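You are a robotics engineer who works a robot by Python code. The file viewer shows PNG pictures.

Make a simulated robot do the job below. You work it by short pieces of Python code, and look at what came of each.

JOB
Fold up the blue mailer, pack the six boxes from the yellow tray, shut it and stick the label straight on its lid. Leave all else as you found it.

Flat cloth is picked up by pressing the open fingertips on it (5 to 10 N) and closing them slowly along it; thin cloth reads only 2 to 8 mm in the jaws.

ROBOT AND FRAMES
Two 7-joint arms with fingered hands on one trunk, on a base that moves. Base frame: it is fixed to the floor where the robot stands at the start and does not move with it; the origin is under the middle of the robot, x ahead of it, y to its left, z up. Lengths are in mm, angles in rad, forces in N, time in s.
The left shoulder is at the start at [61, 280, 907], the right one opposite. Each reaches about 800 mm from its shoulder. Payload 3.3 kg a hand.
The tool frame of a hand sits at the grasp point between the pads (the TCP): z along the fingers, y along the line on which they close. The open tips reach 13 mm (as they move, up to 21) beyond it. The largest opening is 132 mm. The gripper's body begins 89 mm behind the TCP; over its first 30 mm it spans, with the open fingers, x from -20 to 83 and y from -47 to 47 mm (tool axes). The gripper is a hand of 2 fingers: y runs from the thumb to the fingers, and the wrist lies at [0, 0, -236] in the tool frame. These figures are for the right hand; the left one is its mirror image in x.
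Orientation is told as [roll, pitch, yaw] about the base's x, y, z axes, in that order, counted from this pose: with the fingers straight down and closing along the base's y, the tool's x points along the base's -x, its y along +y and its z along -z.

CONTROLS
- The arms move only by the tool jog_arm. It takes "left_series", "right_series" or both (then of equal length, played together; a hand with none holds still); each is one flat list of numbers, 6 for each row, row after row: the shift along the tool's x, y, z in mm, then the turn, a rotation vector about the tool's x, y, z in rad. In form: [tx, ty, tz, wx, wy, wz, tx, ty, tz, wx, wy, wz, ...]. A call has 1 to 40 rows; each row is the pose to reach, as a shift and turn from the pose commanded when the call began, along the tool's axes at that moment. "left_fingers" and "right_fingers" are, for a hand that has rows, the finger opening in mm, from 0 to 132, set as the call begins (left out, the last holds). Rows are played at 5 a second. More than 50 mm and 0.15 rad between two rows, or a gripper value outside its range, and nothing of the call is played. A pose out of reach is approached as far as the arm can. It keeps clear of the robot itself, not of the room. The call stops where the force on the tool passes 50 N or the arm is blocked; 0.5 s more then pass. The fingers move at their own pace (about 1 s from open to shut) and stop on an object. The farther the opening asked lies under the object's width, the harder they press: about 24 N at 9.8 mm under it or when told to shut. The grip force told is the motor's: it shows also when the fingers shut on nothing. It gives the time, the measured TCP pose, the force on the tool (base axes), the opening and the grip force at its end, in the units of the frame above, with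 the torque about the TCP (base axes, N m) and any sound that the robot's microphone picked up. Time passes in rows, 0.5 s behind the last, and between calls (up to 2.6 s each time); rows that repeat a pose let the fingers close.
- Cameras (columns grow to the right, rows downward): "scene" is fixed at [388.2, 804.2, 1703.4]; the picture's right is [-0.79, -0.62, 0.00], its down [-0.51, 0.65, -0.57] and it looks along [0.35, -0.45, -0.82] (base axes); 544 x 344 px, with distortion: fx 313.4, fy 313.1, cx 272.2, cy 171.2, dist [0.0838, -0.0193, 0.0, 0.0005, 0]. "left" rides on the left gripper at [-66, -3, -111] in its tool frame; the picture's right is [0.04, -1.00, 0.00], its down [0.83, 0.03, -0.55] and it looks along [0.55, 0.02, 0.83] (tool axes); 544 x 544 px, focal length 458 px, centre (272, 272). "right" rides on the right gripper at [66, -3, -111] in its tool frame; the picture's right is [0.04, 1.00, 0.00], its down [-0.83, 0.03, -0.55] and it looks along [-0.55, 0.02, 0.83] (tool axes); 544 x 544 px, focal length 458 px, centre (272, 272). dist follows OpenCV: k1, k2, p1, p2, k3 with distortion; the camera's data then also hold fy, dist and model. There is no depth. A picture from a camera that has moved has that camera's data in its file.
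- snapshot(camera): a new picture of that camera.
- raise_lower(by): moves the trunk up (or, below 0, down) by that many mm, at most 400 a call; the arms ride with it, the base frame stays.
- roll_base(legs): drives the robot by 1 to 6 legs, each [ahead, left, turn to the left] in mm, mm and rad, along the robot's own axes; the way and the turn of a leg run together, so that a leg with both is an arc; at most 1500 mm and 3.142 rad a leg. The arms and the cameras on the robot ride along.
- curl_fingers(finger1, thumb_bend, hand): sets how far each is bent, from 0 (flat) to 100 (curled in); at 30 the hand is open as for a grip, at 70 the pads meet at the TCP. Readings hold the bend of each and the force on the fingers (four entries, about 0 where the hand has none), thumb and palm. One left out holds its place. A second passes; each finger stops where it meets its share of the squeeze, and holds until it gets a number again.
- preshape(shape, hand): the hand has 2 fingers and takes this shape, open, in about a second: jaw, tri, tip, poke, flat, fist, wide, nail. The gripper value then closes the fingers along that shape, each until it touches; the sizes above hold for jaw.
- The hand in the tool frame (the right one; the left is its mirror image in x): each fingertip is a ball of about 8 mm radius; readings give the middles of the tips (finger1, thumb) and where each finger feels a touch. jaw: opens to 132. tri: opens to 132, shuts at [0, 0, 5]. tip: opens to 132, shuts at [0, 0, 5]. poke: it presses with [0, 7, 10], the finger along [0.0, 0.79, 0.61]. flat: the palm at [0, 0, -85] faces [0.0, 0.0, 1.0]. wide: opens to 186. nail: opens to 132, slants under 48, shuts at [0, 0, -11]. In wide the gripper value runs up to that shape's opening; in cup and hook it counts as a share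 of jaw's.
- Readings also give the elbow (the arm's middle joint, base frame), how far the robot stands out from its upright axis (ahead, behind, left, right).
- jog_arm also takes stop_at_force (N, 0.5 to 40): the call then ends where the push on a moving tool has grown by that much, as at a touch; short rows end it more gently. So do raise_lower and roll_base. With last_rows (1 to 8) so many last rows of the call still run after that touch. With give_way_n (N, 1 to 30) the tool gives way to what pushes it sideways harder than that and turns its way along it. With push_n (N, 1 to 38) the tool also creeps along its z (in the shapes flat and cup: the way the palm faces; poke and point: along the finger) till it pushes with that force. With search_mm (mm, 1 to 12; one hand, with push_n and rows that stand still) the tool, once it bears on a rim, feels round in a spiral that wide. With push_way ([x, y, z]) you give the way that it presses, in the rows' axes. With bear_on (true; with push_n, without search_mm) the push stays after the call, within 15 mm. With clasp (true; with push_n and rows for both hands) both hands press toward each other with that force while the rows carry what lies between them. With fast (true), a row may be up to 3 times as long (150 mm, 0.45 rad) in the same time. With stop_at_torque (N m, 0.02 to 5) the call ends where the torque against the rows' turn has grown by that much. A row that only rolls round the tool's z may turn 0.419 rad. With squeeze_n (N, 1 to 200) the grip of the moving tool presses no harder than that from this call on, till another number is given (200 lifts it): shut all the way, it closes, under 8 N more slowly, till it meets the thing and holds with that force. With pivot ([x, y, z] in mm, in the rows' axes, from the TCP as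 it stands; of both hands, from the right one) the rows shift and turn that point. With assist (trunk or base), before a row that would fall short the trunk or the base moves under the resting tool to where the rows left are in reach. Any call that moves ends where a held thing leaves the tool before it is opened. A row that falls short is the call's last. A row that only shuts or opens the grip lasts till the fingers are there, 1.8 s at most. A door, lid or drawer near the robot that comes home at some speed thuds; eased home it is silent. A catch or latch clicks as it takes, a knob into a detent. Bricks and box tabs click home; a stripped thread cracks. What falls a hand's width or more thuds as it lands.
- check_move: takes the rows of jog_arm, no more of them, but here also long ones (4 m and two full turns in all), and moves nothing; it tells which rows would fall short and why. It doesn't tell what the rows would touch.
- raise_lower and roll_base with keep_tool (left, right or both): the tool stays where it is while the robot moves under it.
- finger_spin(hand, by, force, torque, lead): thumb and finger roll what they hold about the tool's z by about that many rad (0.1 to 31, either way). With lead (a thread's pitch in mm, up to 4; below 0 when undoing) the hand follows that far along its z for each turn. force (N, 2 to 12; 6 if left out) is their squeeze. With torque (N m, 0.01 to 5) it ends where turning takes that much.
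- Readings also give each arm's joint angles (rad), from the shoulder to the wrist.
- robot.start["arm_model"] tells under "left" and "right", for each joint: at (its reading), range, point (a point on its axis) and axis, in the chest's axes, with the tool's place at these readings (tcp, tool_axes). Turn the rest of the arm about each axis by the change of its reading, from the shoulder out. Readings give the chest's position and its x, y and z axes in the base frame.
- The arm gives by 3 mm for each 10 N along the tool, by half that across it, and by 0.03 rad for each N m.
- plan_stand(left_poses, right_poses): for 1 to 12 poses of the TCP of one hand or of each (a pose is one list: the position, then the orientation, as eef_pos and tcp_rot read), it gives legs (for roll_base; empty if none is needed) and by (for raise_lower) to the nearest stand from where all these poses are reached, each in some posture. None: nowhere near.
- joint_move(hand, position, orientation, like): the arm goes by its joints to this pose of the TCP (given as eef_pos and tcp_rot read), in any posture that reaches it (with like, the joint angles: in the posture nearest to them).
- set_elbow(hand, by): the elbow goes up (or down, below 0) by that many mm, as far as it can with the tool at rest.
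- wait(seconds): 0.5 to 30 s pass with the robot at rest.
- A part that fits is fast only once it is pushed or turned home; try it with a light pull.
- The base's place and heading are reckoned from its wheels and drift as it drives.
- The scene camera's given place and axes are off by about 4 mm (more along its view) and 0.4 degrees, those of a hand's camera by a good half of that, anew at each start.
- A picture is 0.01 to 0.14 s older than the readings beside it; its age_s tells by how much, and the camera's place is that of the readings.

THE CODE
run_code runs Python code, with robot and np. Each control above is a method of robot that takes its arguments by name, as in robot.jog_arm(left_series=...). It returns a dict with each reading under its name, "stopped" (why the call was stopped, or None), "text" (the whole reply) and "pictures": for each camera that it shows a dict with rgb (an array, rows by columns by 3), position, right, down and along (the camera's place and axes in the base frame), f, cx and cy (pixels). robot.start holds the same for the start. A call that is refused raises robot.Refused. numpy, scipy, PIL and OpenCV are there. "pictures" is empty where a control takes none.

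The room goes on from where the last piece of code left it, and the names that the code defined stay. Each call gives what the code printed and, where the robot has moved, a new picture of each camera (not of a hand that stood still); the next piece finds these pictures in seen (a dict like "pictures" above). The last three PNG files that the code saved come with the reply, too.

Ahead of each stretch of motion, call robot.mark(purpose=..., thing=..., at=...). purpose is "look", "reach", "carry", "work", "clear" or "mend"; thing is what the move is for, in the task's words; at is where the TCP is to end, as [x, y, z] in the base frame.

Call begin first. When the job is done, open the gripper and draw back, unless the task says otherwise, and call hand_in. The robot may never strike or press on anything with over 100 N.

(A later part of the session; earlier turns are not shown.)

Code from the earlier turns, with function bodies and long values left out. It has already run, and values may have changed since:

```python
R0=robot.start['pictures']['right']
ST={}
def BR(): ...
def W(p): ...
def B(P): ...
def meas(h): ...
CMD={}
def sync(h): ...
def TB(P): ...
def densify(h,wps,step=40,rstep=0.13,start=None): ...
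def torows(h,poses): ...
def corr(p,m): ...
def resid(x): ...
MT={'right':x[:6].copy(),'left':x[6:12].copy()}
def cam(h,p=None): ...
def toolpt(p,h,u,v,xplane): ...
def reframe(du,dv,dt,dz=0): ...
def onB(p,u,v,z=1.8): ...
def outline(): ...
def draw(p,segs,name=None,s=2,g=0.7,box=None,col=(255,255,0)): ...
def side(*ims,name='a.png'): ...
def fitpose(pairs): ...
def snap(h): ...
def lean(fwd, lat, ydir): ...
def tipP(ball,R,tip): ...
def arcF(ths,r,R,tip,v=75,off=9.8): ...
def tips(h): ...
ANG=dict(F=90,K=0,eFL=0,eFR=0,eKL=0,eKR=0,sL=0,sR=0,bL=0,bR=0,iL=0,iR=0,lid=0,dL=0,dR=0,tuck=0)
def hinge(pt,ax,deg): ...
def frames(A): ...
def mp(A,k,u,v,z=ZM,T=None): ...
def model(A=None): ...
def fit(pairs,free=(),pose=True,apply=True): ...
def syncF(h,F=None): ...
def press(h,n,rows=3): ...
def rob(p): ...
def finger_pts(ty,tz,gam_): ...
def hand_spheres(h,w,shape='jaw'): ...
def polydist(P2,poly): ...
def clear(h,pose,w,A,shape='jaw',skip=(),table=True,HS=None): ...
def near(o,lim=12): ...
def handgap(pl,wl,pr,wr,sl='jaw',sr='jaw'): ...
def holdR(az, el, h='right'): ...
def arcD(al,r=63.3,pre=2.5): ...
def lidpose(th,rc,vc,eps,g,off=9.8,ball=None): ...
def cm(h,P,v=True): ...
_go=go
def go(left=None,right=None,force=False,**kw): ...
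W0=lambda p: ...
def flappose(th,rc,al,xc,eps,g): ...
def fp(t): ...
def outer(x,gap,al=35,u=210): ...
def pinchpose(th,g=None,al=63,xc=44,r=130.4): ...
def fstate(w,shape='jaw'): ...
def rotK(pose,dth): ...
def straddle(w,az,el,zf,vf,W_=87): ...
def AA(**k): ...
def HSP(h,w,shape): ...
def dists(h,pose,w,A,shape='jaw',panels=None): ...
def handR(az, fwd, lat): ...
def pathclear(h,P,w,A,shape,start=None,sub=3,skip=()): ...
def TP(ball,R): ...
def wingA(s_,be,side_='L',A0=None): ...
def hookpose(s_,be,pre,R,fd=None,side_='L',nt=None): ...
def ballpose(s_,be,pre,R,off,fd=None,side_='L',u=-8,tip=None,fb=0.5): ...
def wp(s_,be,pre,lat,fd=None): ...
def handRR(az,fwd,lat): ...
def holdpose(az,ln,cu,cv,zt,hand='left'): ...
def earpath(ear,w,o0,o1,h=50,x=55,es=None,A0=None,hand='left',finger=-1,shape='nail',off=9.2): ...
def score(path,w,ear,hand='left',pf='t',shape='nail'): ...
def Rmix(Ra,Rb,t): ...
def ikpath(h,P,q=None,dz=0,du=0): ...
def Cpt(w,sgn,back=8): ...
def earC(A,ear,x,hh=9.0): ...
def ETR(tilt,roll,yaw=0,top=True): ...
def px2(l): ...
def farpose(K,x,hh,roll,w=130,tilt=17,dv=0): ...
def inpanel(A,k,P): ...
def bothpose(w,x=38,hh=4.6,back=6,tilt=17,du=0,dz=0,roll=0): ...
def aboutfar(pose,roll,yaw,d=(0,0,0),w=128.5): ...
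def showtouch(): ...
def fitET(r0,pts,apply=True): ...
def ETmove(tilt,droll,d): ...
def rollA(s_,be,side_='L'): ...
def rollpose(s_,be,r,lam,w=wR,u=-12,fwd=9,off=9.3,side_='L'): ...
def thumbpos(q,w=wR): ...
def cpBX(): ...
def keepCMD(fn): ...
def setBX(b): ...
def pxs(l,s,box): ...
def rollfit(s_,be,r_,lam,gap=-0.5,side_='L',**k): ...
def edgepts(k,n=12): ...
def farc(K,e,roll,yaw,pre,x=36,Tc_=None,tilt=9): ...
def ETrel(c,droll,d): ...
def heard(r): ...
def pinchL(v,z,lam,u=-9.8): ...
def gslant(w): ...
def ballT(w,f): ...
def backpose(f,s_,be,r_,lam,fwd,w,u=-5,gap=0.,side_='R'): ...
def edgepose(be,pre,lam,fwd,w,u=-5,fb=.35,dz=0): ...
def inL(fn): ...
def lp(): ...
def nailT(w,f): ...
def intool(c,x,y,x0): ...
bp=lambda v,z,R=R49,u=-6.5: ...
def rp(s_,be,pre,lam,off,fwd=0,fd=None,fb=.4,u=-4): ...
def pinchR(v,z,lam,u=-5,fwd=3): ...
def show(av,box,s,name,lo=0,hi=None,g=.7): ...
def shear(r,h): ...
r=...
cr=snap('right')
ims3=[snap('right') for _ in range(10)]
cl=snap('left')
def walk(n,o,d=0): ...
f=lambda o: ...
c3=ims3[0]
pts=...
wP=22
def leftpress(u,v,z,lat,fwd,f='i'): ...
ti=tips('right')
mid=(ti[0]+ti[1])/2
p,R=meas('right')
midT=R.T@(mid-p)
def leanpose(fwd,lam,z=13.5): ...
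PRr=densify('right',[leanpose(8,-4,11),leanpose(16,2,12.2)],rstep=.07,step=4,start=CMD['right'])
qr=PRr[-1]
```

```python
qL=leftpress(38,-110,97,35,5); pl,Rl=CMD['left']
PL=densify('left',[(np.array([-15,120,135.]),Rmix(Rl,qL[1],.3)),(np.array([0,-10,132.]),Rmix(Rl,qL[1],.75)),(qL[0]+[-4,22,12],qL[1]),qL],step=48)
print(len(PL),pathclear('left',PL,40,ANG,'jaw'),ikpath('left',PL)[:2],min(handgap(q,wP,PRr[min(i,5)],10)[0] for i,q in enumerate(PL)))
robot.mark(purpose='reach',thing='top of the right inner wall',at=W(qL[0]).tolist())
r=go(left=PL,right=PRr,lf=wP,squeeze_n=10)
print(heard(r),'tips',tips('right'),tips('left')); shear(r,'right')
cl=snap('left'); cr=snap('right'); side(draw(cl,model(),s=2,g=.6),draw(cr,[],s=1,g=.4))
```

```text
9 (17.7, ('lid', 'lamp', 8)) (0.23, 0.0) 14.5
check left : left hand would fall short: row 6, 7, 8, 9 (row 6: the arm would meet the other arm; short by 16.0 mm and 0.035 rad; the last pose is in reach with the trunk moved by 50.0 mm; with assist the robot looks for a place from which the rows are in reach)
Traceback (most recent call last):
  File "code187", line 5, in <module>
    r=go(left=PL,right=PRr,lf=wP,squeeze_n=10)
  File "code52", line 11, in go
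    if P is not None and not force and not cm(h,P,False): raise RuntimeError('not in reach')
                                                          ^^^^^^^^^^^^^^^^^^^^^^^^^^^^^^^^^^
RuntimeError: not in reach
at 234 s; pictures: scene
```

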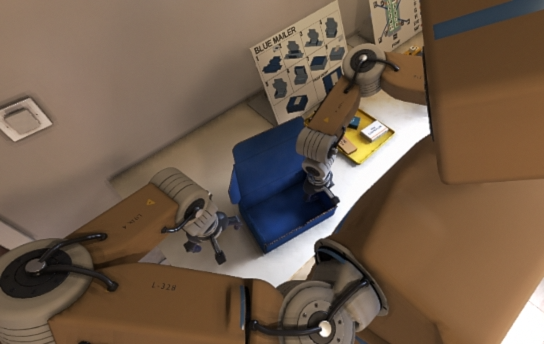

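```python
def cm2(L,Rr):
    n=max(len(L),len(Rr)); L=list(L)+[L[-1]]*(n-len(L)); Rr=list(Rr)+[Rr[-1]]*(n-len(Rr))
    r=robot.check_move(left_series=torows('left',L),right_series=torows('right',Rr)); print('check both:',r['text'].split('\ntime_s')[0][:600]); return 'every row is in reach' in r['text']
for lamR,fw in((2,16),(8,16),(12,18)):
    PRr=densify('right',[leanpose(8,-3,11),leanpose(fw,lamR,12.2)],rstep=.09,step=4,start=CMD['right'])
    for lat in(35,42):
        qL=leftpress(38,-110,97,lat,5)
        PL=densify('left',[(np.array([-15,120,135.]),Rmix(Rl,qL[1],.3)),(np.array([5,-10,132.]),Rmix(Rl,qL[1],.8)),(qL[0]+[-2,22,10],qL[1]),qL,leftpress(38,-116,74,lat,5)],step=48)
        print(lamR,fw,lat,len(PRr),len(PL)); cm2(PL,PRr)
```

```text
2 16 35 5 10
check both: every row is in reach
left fingertips at the last pose, as now bent (base frame): [[605.0, 281.0, 922.0], [642.0, 362.0, 863.0]]
right fingertips at the last pose, as now bent (base frame): [[579.0, 326.0, 838.0], [573.0, 308.0, 833.0]]
2 16 42 5 10
check both: every row is in reach
left fingertips at the last pose, as now bent (base frame): [[606.0, 285.0, 925.0], [641.0, 358.0, 856.0]]
right fingertips at the last pose, as now bent (base frame): [[579.0, 326.0, 838.0], [573.0, 308.0, 833.0]]
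8 16 35 6 10
check both: every row is in reach
left fingertips at the last pose, as now bent (base frame): [[605.0, 281.0, 922.0], [642.0, 362.0, 863.0]]
right fingertips at the last pose, as now bent (base frame): [[578.0, 325.0, 839.0], [574.0, 308.0, 832.0]]
8 16 42 6 10
check both: every row is in reach
left fingertips at the last pose, as now bent (base frame): [[606.0, 285.0, 925.0], [641.0, 358.0, 856.0]]
right fingertips at the last pose, as now bent (base frame): [[578.0, 325.0, 839.0], [574.0, 308.0, 832.0]]
12 18 35 7 10
check both: every row is in reach
left fingertips at the last pose, as now bent (base frame): [[605.0, 281.0, 922.0], [642.0, 362.0, 863.0]]
right fingertips at the last pose, as now bent (base frame): [[578.0, 325.0, 839.0], [574.0, 308.0, 832.0]]
12 18 42 7 10
check both: every row is in reach
left fingertips at the last pose, as now bent (base frame): [[606.0, 285.0, 925.0], [641.0, 358.0, 856.0]]
right fingertips at the last pose, as now bent (base frame): [[578.0, 325.0, 839.0], [574.0, 308.0, 832.0]]
at 234 s; pictures: scene
```

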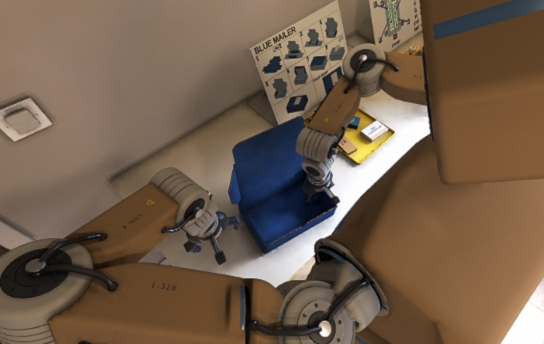

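```python
def go(left=None,right=None,force=False,**kw):
    if not force:
        if left is not None and right is not None:
            n=max(len(left),len(right)); L=list(left)+[left[-1]]*(n-len(left)); Rr=list(right)+[right[-1]]*(n-len(right))
            r=robot.check_move(left_series=torows('left',L),right_series=torows('right',Rr))
            if 'every row is in reach' not in r['text']: print(r['text'].split('\ntime_s')[0][:500]); raise RuntimeError('not in reach')
        else:
            for h,P in(('left',left),('right',right)):
                if P is not None and not cm(h,P,False): raise RuntimeError('not in reach')
    r=_go(left=left,right=right,**kw)
    if r['stopped']:
        for h in('left','right'):
            if 'the commanded pose is now the measured one' in r['stopped']: sync(h)
    return r
PRr=densify('right',[leanpose(8,-3,11),leanpose(16,3,12.2)],rstep=.09,step=4,start=CMD['right'])
qL=leftpress(38,-110,97,36,5)
PL=densify('left',[(np.array([-15,120,135.]),Rmix(Rl,qL[1],.3)),(np.array([5,-10,132.]),Rmix(Rl,qL[1],.8)),(qL[0]+[-2,22,10],qL[1]),qL],step=48)
print(len(PL),pathclear('left',PL,40,ANG,'jaw'))
robot.mark(purpose='reach',thing='top of the right inner wall',at=W(qL[0]).tolist())
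r=go(left=PL,right=PRr,lf=wP,squeeze_n=10)
print(heard(r),'tips',tips('right'),tips('left')); shear(r,'right')
cl=snap('left'); cr=snap('right'); side(draw(cl,model(),s=2,g=.6),draw(cr,[],s=1,g=.4))
```

```text
9 (17.4, ('lid', 'lamp', 8))
left  p [ 36.1  -85.86  98.4 ] z [0.07, -0.58, -0.81] y [-0.05, -0.82, 0.58] F [ 0.33 -0.3   0.4 ] w 22.2 g 0.1 ff [0.0, 0.0, 0.0, 0.1, 0.0, 0.0]
      q [1.51, 0.17, -1.91, 1.76, -0.61, -0.08, 1.28] tips [[-0.1, 18.6, 4.8], [0.1, -18.8, 4.9]] jaw [63.0, 64.0]
right p [  -5.44 -111.14   16.5 ] z [0.28, 0.08, -0.96] y [-0.02, 1.0, 0.08] F [ 0.96 -0.27  0.8 ] w 12.7 g 9.9 ff [7.8, 0.0, 0.0, 0.0, 7.8, 0.0]
      q [1.47, -0.14, -2.14, 2.01, -1.26, -0.59, 2.38] tips [[-0.5, 7.6, 2.4], [-0.4, -14.1, 3.6]] jaw [71.0, 66.0]
t 236.7 stopped None ['right_touch: [[0.7, 1.8, 2.4], [-0.3, -7.7, 4.6]]', "left joints allow a turn about the tool's z of: [4.538, -1.92]", "right joints allow a turn about the tool's z of: [0.698, -2.269]"]
[] tips [array([  -4.42, -103.38,   14.95]), array([  -3.83, -124.91,   12.04])] [array([  35.39, -103.81,  105.21]), array([ 37.55, -73.36,  83.6 ])]
r 236.7 lam 5 F [ 1.  -0.3  0.8] Mu(in+) -0.00 Mv 0.03 gap 9.3 dz 2.6 balls gap 21.5 dz 2.9 ff 7.8 7.8
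at 237 s; pictures: scene, right, left, a.png
```

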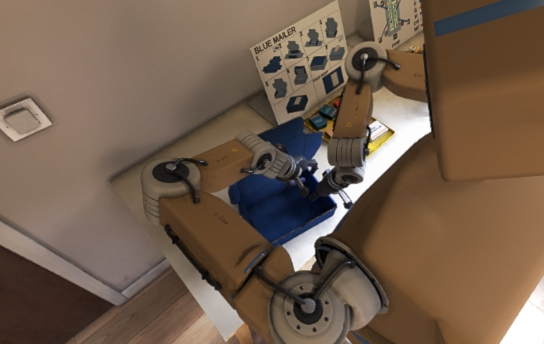

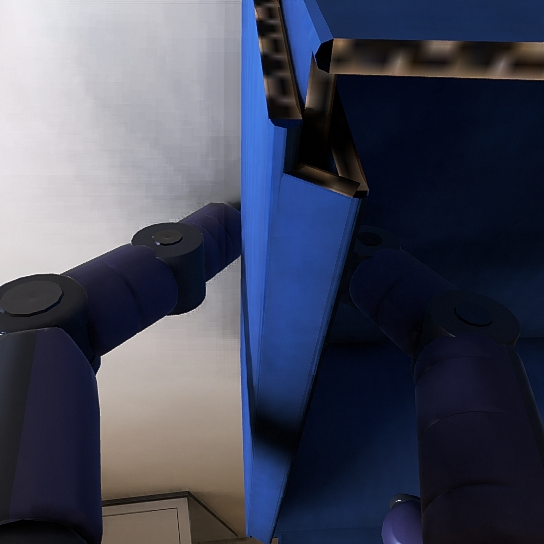

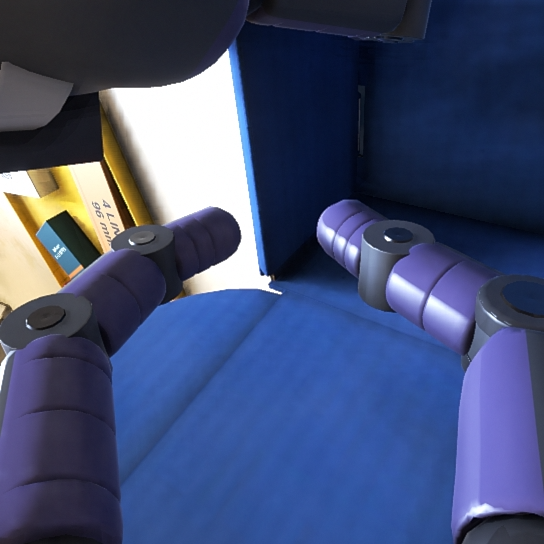

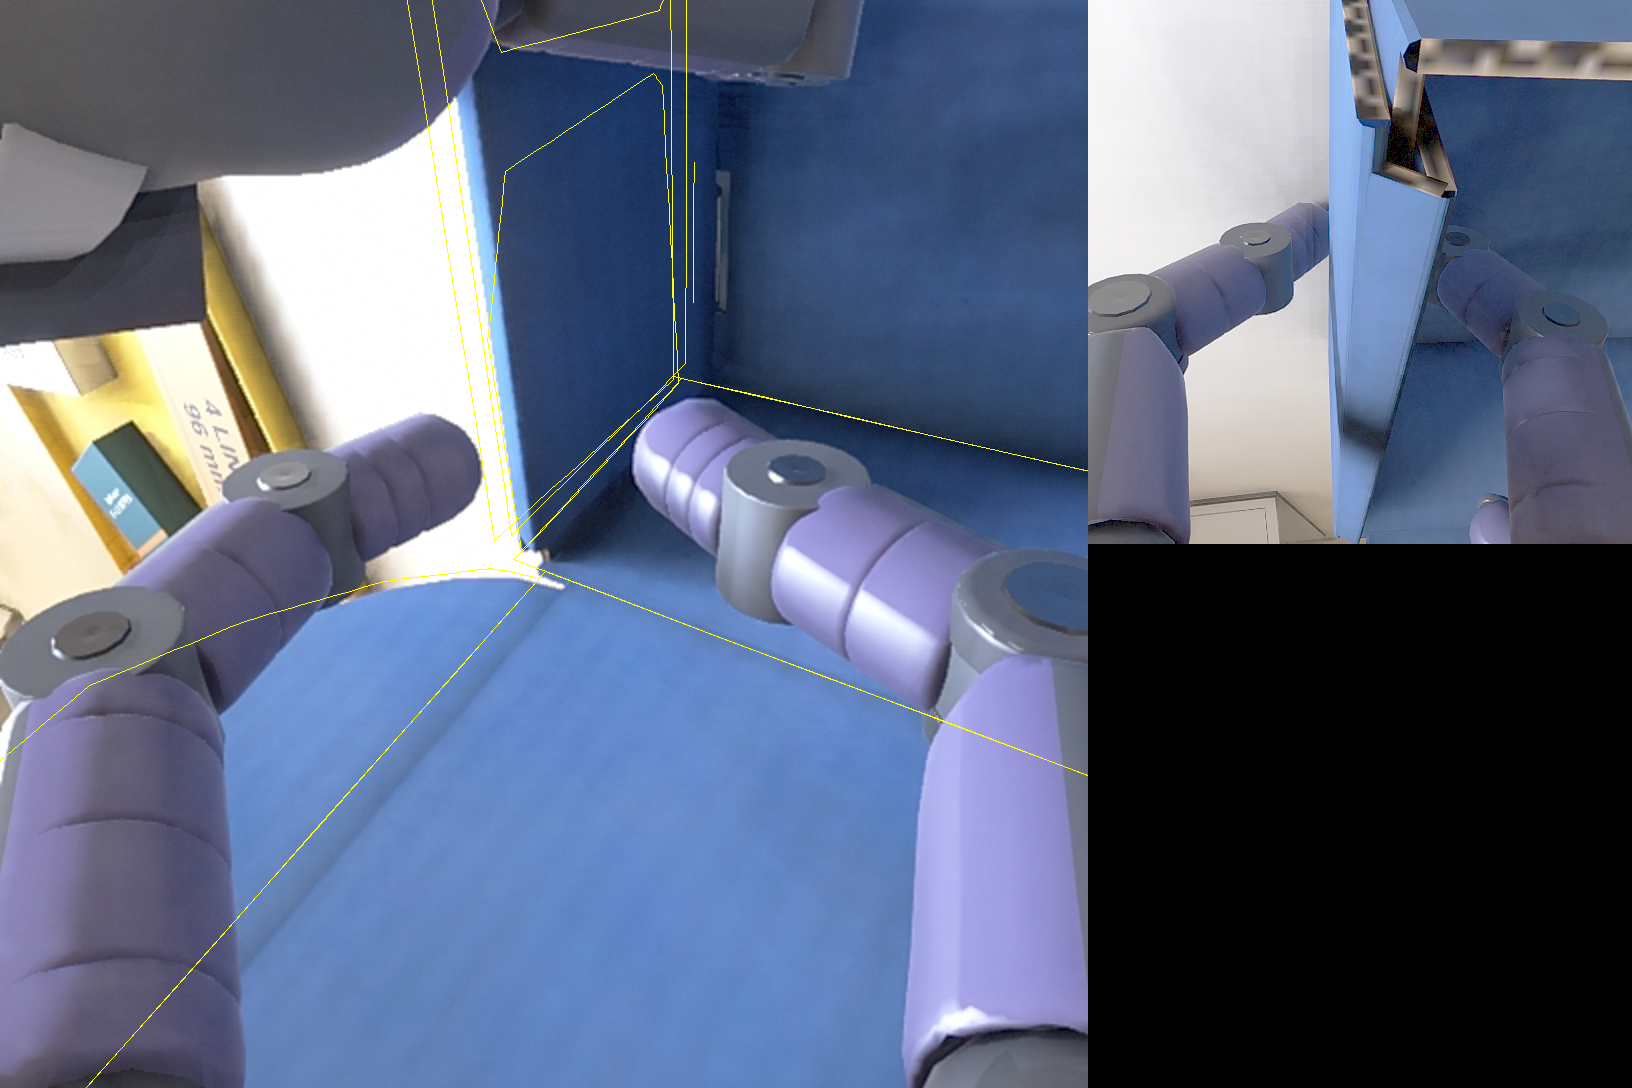

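```python
for nm,(x,y,z) in dict(slotA=(730,172,1.8),slotB=(727,312,1.8),inA=(473,100,76.5),inB=(535,545,76.5),outA=(458,102,78),outB=(523,545,78)).items(): print(nm,onB(cl,x/2-.25,y/2-.25,z))
print(B(cl['position']))
draw(cl,[],'a.png',s=6,box=(200,130,340,310),g=.7)
```

```text
slotA [  25.72 -105.51    1.8 ]
slotB [  56.55 -105.24    1.8 ]
inA [  -5.15 -108.99   76.5 ]
inB [  73.14 -108.09   76.5 ]
outA [  -5.18 -110.46   78.  ]
outB [  72.72 -109.79   78.  ]
[-33.68 -19.67 182.18]
at 237 s; pictures: a.png
```

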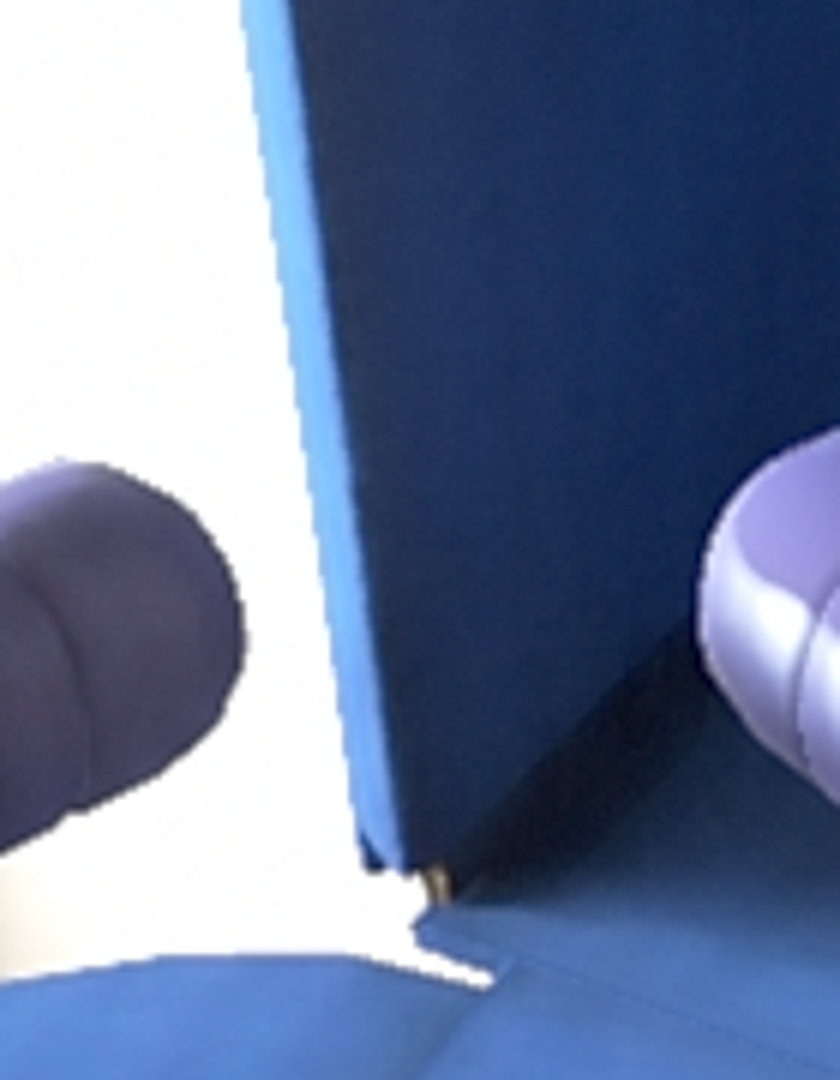

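```python
RLq=qL[1]; bl=lambda v,z,u=38:(np.array([u,v,z])-RLq@ballT(wP,'i'),RLq)
print(CMD['left'][0]+RLq@ballT(wP,'i'))
P=[bl(-108,95),bl(-108.7,88),bl(-108.7,84),bl(-108.5,80),bl(-108.2,76),bl(-108,72),bl(-108,72)]
robot.mark(purpose='work',thing='top of the right inner wall',at=W(P[-1][0]).tolist())
r=go(left=P)
print(heard(r),'tips',tips('left'))
cl=snap('left'); cr=snap('right'); side(draw(cl,[],s=1,g=.6),draw(cr,[],s=1,g=.4))
```

```text
[  37.25 -105.29  105.56]
left  p [ 37.63 -90.85  71.3 ] z [0.08, -0.6, -0.8] y [-0.06, -0.8, 0.6] F [-0.78 -0.2  17.6 ] w 27.2 g 0.1 ff [17.7, 0.0, 0.0, 0.0, 0.0, 0.1]
      q [1.43, 0.16, -1.94, 1.69, -0.55, -0.08, 1.19] tips [[0.1, 28.8, 6.9], [0.6, -19.7, 5.4]] jaw [57.0, 64.0]
right p [  -5.61 -111.53   16.8 ] z [0.28, 0.08, -0.96] y [-0.01, 1.0, 0.08] F [ 0.38 -1.79  1.7 ] w 11.2 g 9.9 ff [7.3, 0.1, 0.1, 0.0, 8.6, 0.1]
      q [1.47, -0.14, -2.14, 2.01, -1.26, -0.59, 2.38] tips [[-0.5, 4.8, 1.2], [0.1, -14.6, 5.0]] jaw [72.0, 66.0]
t 238.6 stopped None ['left_touch: [[-1.2, 29.5, 15.6], -]', 'right_touch: [[-0.2, 0.5, 2.1], [0.3, -9.3, 4.6]]', "left joints allow a turn about the tool's z of: [4.538, -2.269]"]
[] tips [array([  36.63, -118.05,   82.97]), array([ 39.77, -78.3 ,  55.31])]
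at 239 s; pictures: scene, left, a.png
```

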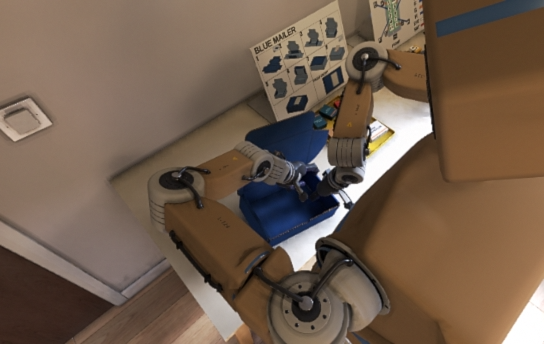

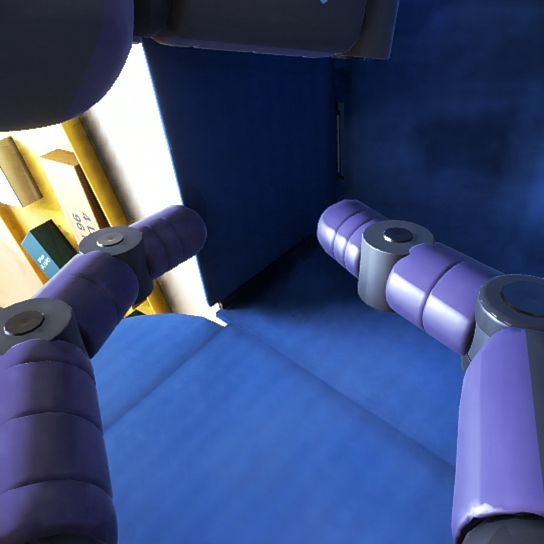

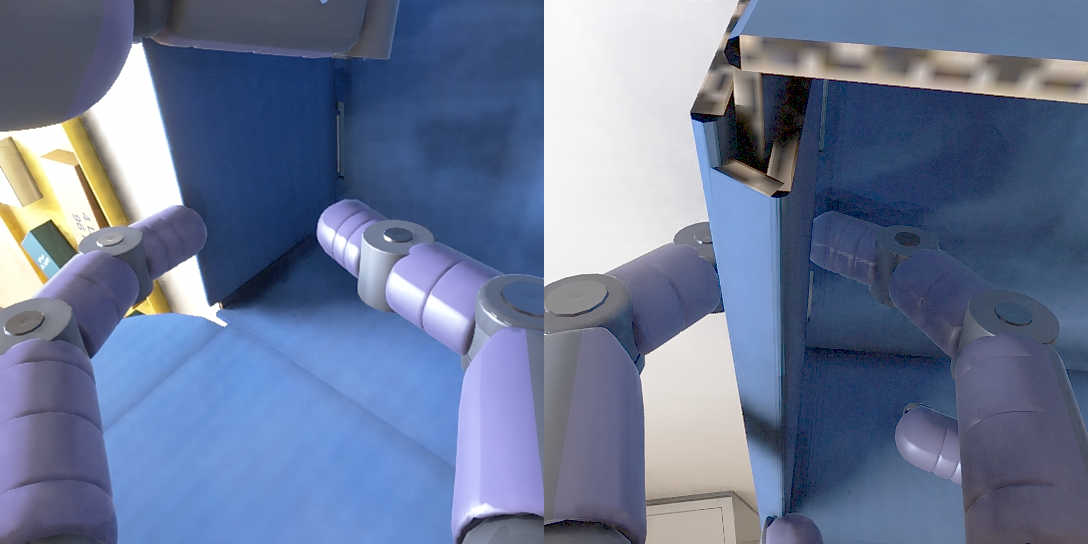

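```python
draw(cl,[],'a.png',s=5,box=(110,30,350,340),g=.6)
draw(cr,[],'b.png',s=4,box=(120,0,400,230),g=.5)
for nm,(x,y,z) in dict(slotA=(344,103,1.8),slotB=(343,176,1.8),inA=(144,48,77.5),inB=(213,301,77.5)).items(): print(nm,onB(cl,x,y,z))
p,R=meas('left'); print(B(cl['position']),'touch',p+R@np.array(ST['left_touch'][0]),'M',BR().T@np.array(ST['left_moment']))
sc=snap('scene'); draw(sc,model(),'s.png',s=6,box=(220,100,370,260),g=.55)
```

```text
slotA [  24.41 -106.86    1.8 ]
slotB [  54.39 -107.41    1.8 ]
inA [ -11.53 -118.33   77.5 ]
inB [  68.32 -115.28   77.5 ]
[-33.79 -21.27 153.78] touch [  35.98 -123.82   76.33] M [-0.52  0.02  0.01]
at 239 s; pictures: a.png, b.png, s.png
```

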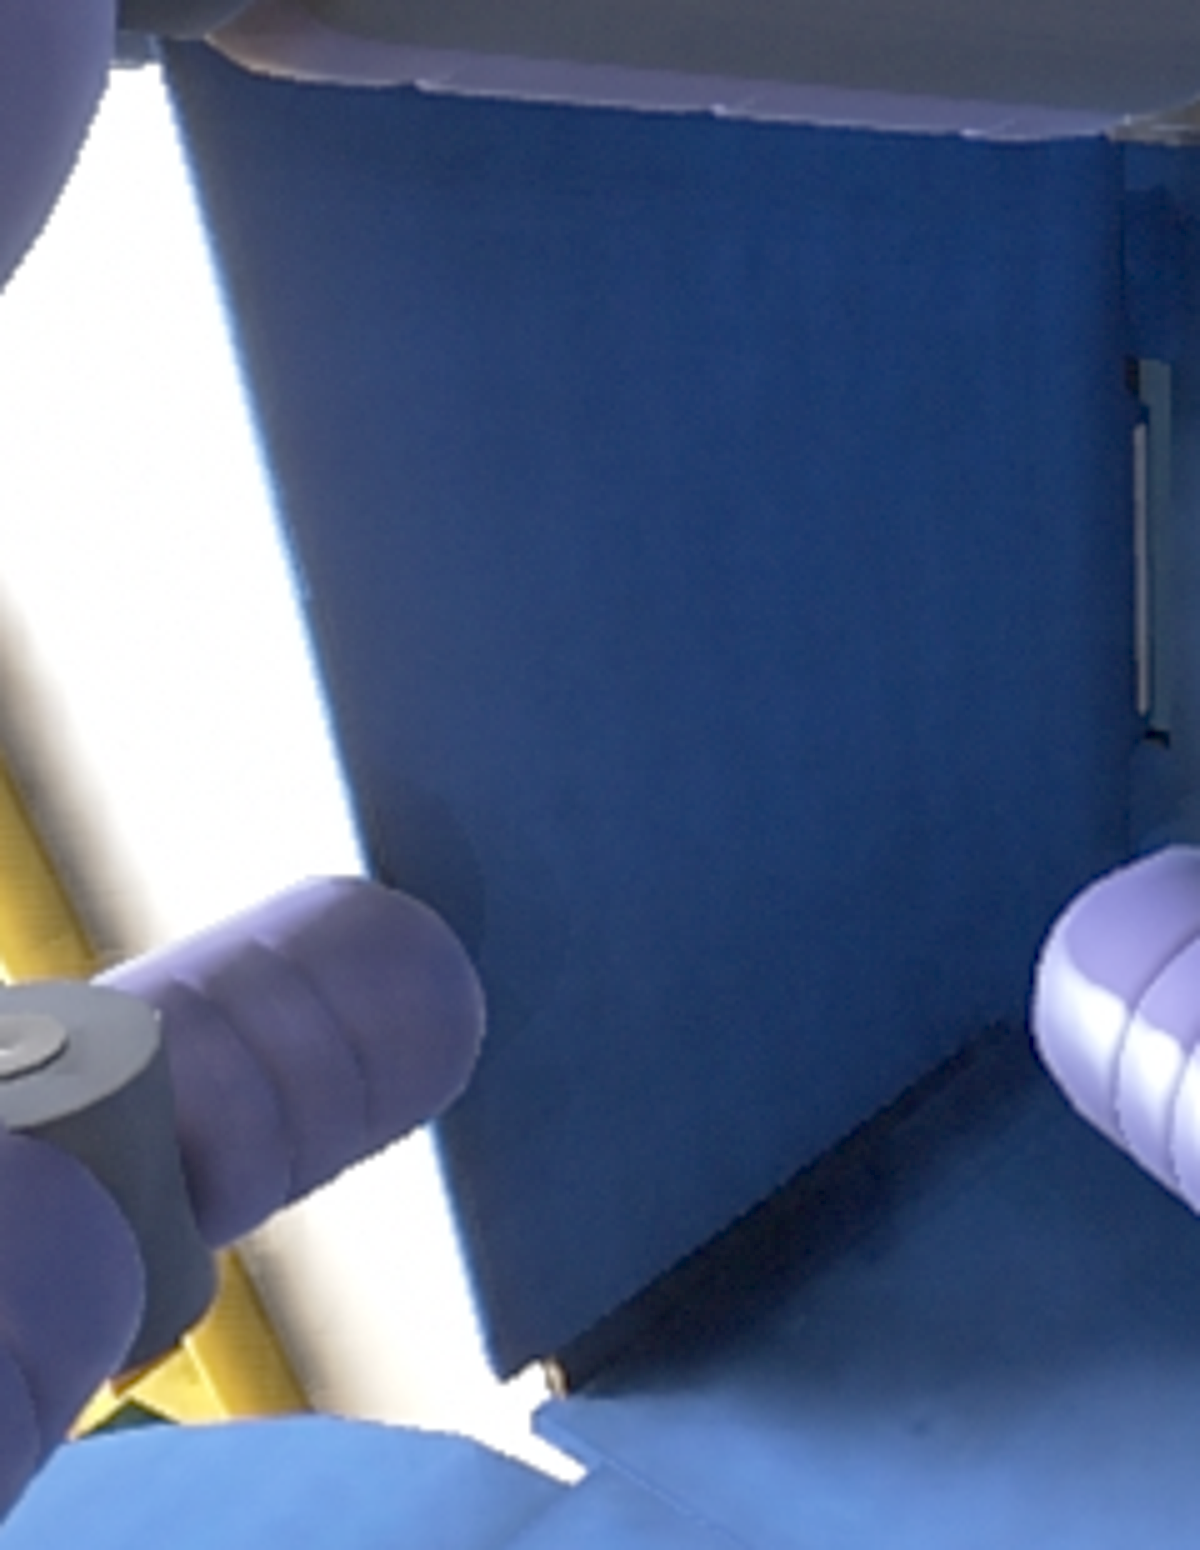

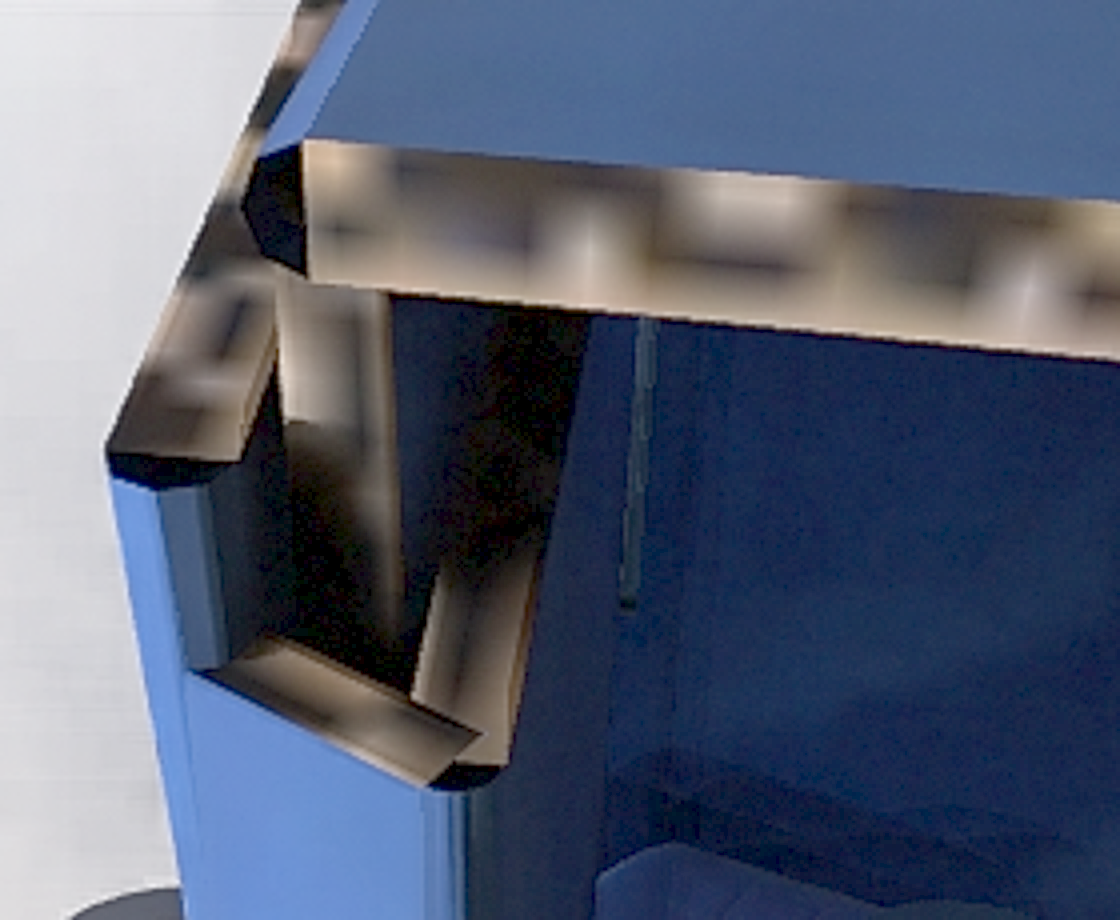

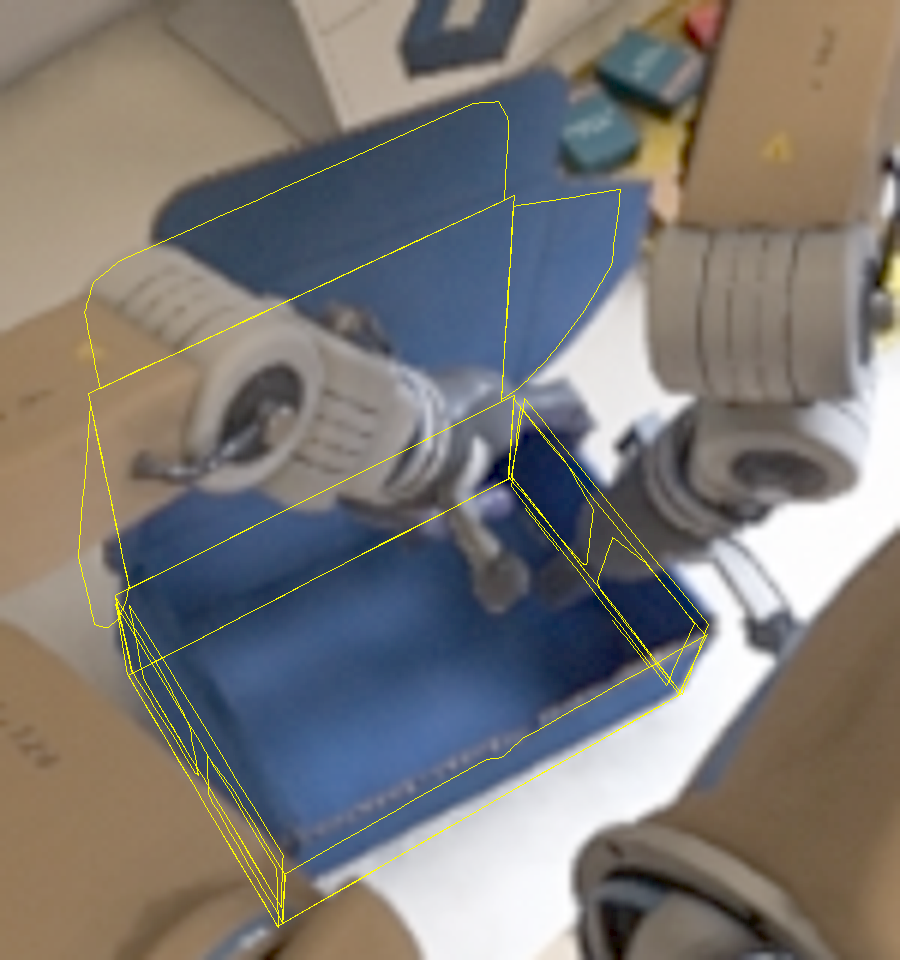

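```python
def bl(v,z,lat,u=38):
    R=handR(0,5,-lat); return (np.array([u,v,z])-R@ballT(wP,'i'),R)
print(near(clear('left',bl(-92,59,44),wP,ANG,skip=('iR','sR','eKR')),14),handgap(bl(-92,59,44),wP,CMD['right'],10))
P=[bl(-105,71.5,37.5),bl(-102,70.5,39),bl(-100,69.5,41),bl(-98.5,68,42.5)]
robot.mark(purpose='mend',thing='blue mailer (tipped on its right edge)',at=W(P[-1][0]).tolist())
r=go(left=P)
p,R=meas('left'); F=BR().T@np.array(ST['left_force']); M=BR().T@np.array(ST['left_moment'])
print(heard(r),'tips',tips('left'),'touch',p+R@np.array(ST['left_touch'][0]),'line v',p[1]+(M[0]+(0.077-p[2]/1000)*F[1])/F[2]*1000)
cl=snap('left'); cr=snap('right'); side(draw(cl,[],s=2,box=(110,0,400,360),g=.6),draw(cr,[],s=3,box=(120,0,420,240),g=.5))
for nm,(x,y,z) in dict(a=(0,0,0)).items(): pass
```

```text
{'dL': (-2.2, 'wrist'), 'lid': (9.7, 'lamp'), 'tuck': (11.1, 'wrist')} (30.6, 'fprox', 'lamp')
!! left off target by [ 0.06 -2.72 11.58]
left  p [ 38.87 -83.6   70.3 ] z [0.07, -0.69, -0.72] y [-0.07, -0.72, 0.69] F [-3.33 -3.56 26.  ] w 22.9 g 0.1 ff [28.9, 0.0, 0.1, 0.0, 0.0, 0.0]
      q [1.36, 0.26, -1.94, 1.68, -0.43, -0.01, 1.06] tips [[0.0, 25.0, 6.9], [0.6, -19.7, 5.4]] jaw [59.0, 64.0]
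right p [  -5.77 -110.84   16.4 ] z [0.28, 0.08, -0.96] y [-0.02, 1.0, 0.08] F [2.11 1.47 0.6 ] w 11.0 g 10.2 ff [8.4, 0.0, 0.0, 0.1, 7.2, 0.1]
      q [1.47, -0.14, -2.14, 2.01, -1.26, -0.58, 2.37] tips [[0.5, 7.4, 2.4], [0.2, -14.1, 4.9]] jaw [71.0, 66.0]
t 239.9 stopped None ['left_touch: [[-4.3, 25.5, 15.0], -]', 'right_touch: [[-0.8, 0.7, 1.4], [0.6, -7.3, 5.4]]', "left joints allow a turn about the tool's z of: [4.363, -2.443]"]
[] tips [array([  37.7 , -106.43,   82.54]), array([ 41.12, -73.09,  52.92])] touch [  33.94 -112.39   76.65] line v -111.82917570784791
at 240 s; pictures: scene, left, a.png
```

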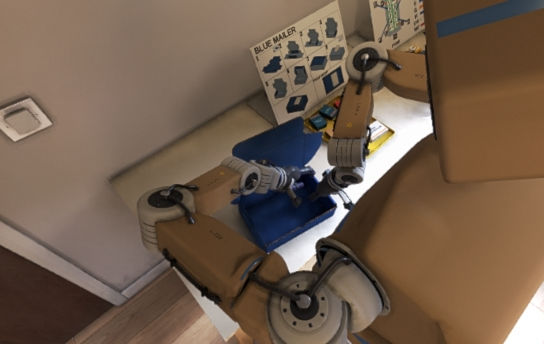

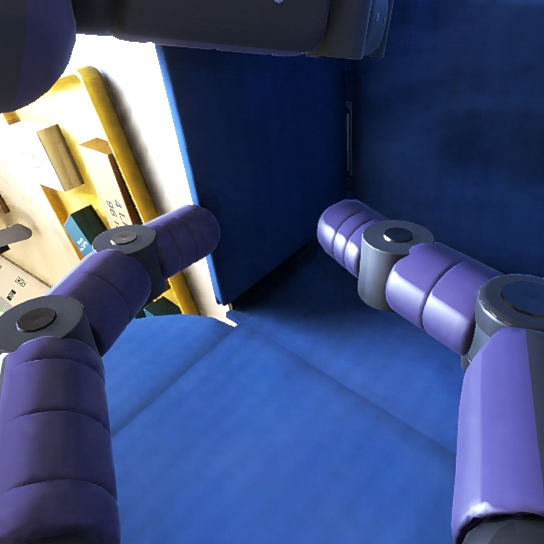

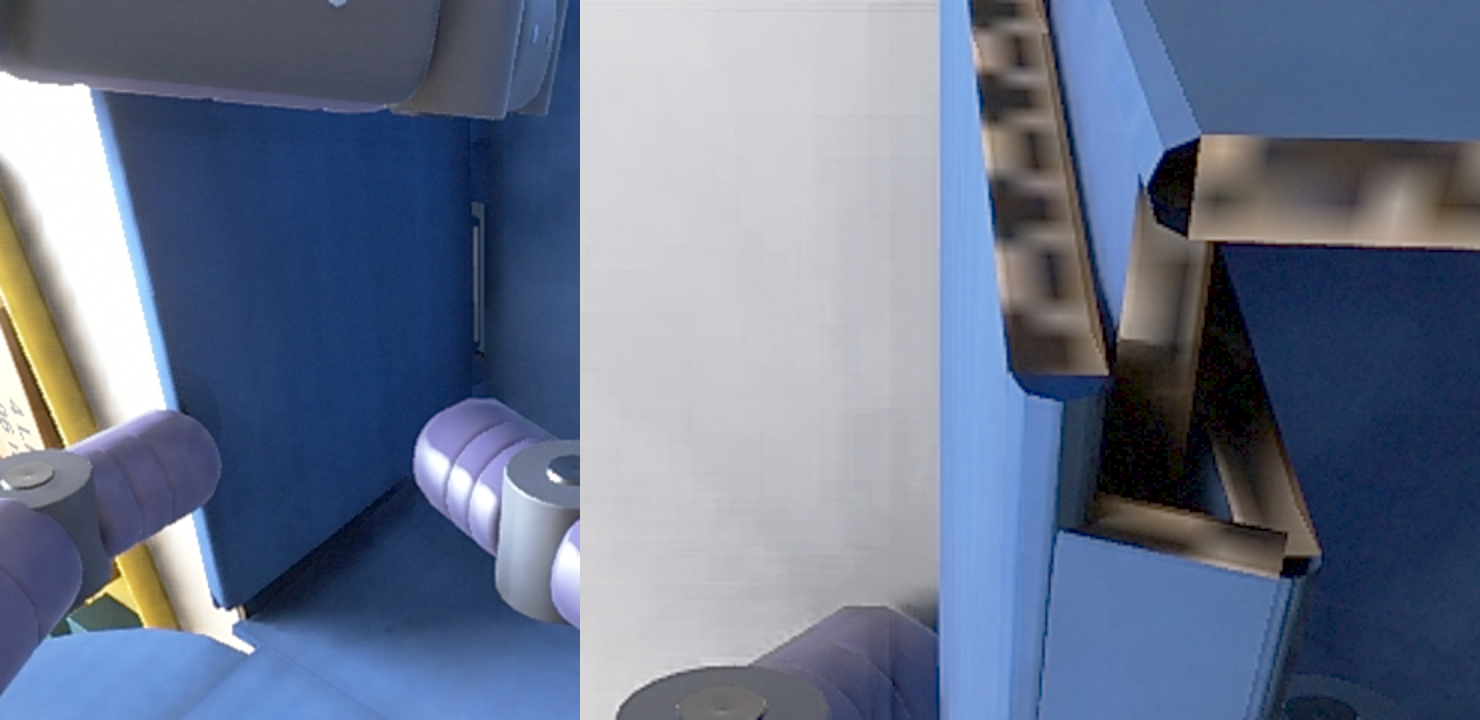

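```python
P=[bl(-98,66,42.5),bl(-97.5,64,42.5),bl(-97.2,62.3,42.5),bl(-97.2,62.3,42.5)]
pr,Rr=CMD['right']
robot.mark(purpose='work',thing='top of the right inner wall',at=W(P[-1][0]).tolist())
r=go(left=P,right=[(pr+[0,0,-1.2],Rr),(pr+[0,0,-2.5],Rr)])
p,R=meas('left'); F=BR().T@np.array(ST['left_force']); M=BR().T@np.array(ST['left_moment'])
print(heard(r),'tips',tips('left'),'touch',p+R@np.array(ST['left_touch'][0]),'line v',p[1]+(M[0]+(0.077-p[2]/1000)*F[1])/F[2]*1000)
cl=snap('left'); cr=snap('right'); side(draw(cl,[],s=2,box=(110,0,400,360),g=.6),draw(cr,[],s=3,box=(120,0,420,240),g=.5))
```

```text
!! left off target by [-0.66 -4.95 15.98]
left  p [ 38.16 -84.52  69.  ] z [0.07, -0.7, -0.71] y [-0.06, -0.71, 0.7] F [-3.97 -4.13 33.  ] w 24.3 g 0.0 ff [34.3, 0.0, 0.1, 0.0, 0.0, 0.1]
      q [1.35, 0.27, -1.94, 1.67, -0.41, 0.0, 1.05] tips [[-0.4, 25.1, 6.2], [0.6, -19.7, 5.4]] jaw [59.0, 64.0]
right p [  -6.59 -110.95   14.3 ] z [0.28, 0.08, -0.96] y [-0.02, 1.0, 0.08] F [ 3.26 -0.66  3.2 ] w 11.1 g 9.4 ff [8.4, 0.0, 0.0, 0.0, 8.5, 0.0]
      q [1.47, -0.14, -2.14, 2.0, -1.26, -0.59, 2.37] tips [[0.2, 7.0, 3.3], [-0.3, -13.9, 4.0]] jaw [71.0, 66.0]
t 241.3 stopped None ['left_touch: [[-5.3, 25.1, 14.8], -]', 'right_touch: [[0.3, 1.1, 2.2], [0.1, -8.2, 5.6]]', "left joints allow a turn about the tool's z of: [4.363, -2.618]", "right joints allow a turn about the tool's z of: [0.698, -2.094]", 'heard: click, click']
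['heard: click, click'] tips [array([  36.62, -106.76,   82.1 ]), array([ 40.37, -74.27,  51.46])] touch [  32.34 -112.81   75.55] line v -114.40410933857376
at 241 s; pictures: scene, a.png
```

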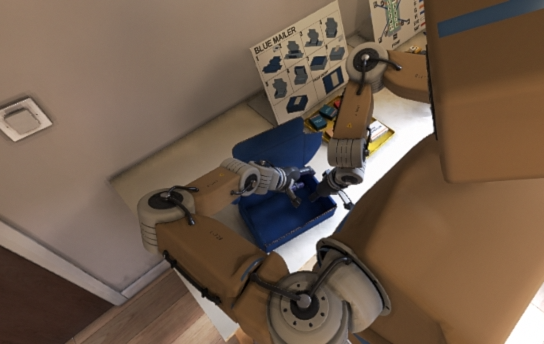

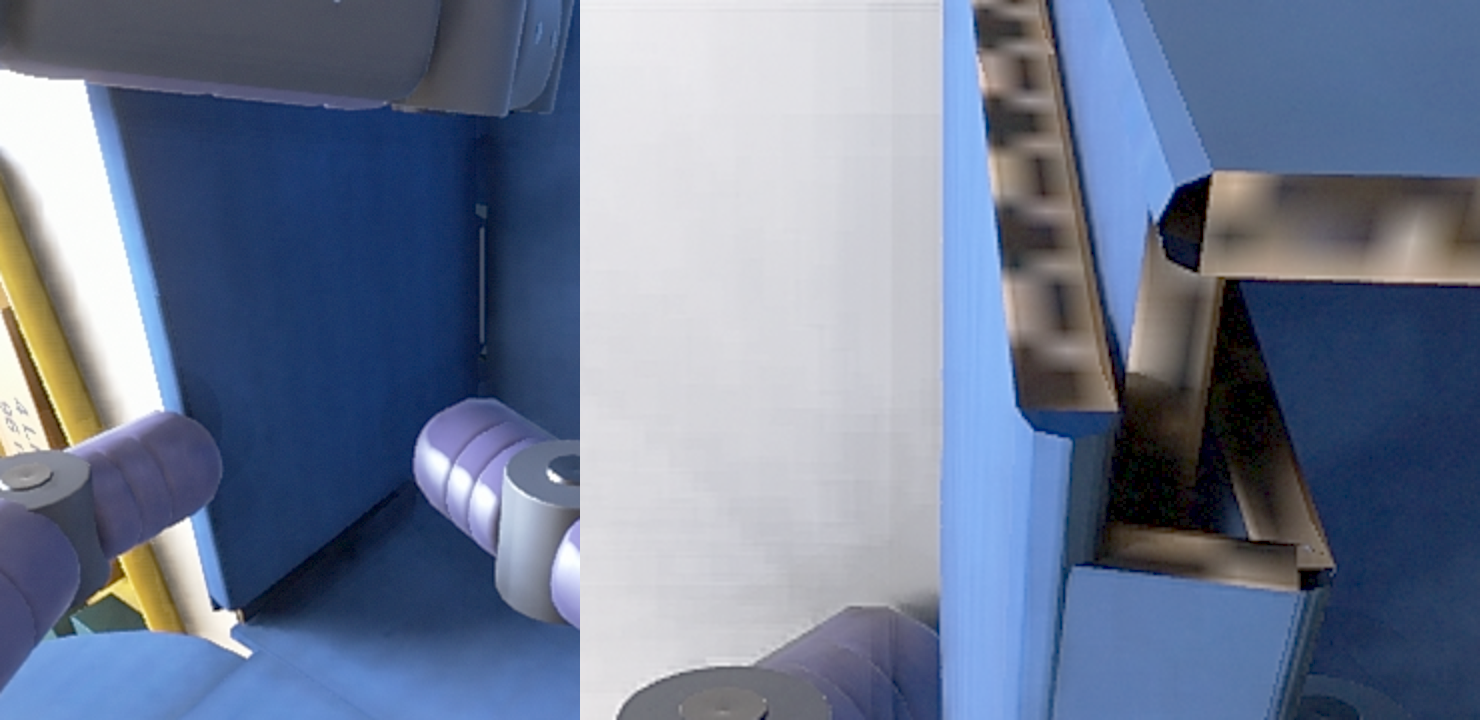

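```python
ANG.update(bR=88,iR=92)
s0=robot.start['pictures']['scene']
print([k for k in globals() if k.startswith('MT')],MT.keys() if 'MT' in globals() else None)
sc=snap('scene')
side(draw(s0,[],s=8,box=(295,85,405,175),g=.7),draw(sc,[],s=8,box=(295,85,405,175),g=.7))
draw(R0,[],'b.png',s=4,box=(90,360,380,544),g=.8)
print(R0['position'],R0['along'])
```

```text
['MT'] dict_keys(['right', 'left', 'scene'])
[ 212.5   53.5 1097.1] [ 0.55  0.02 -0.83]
at 241 s; pictures: a.png, b.png
```

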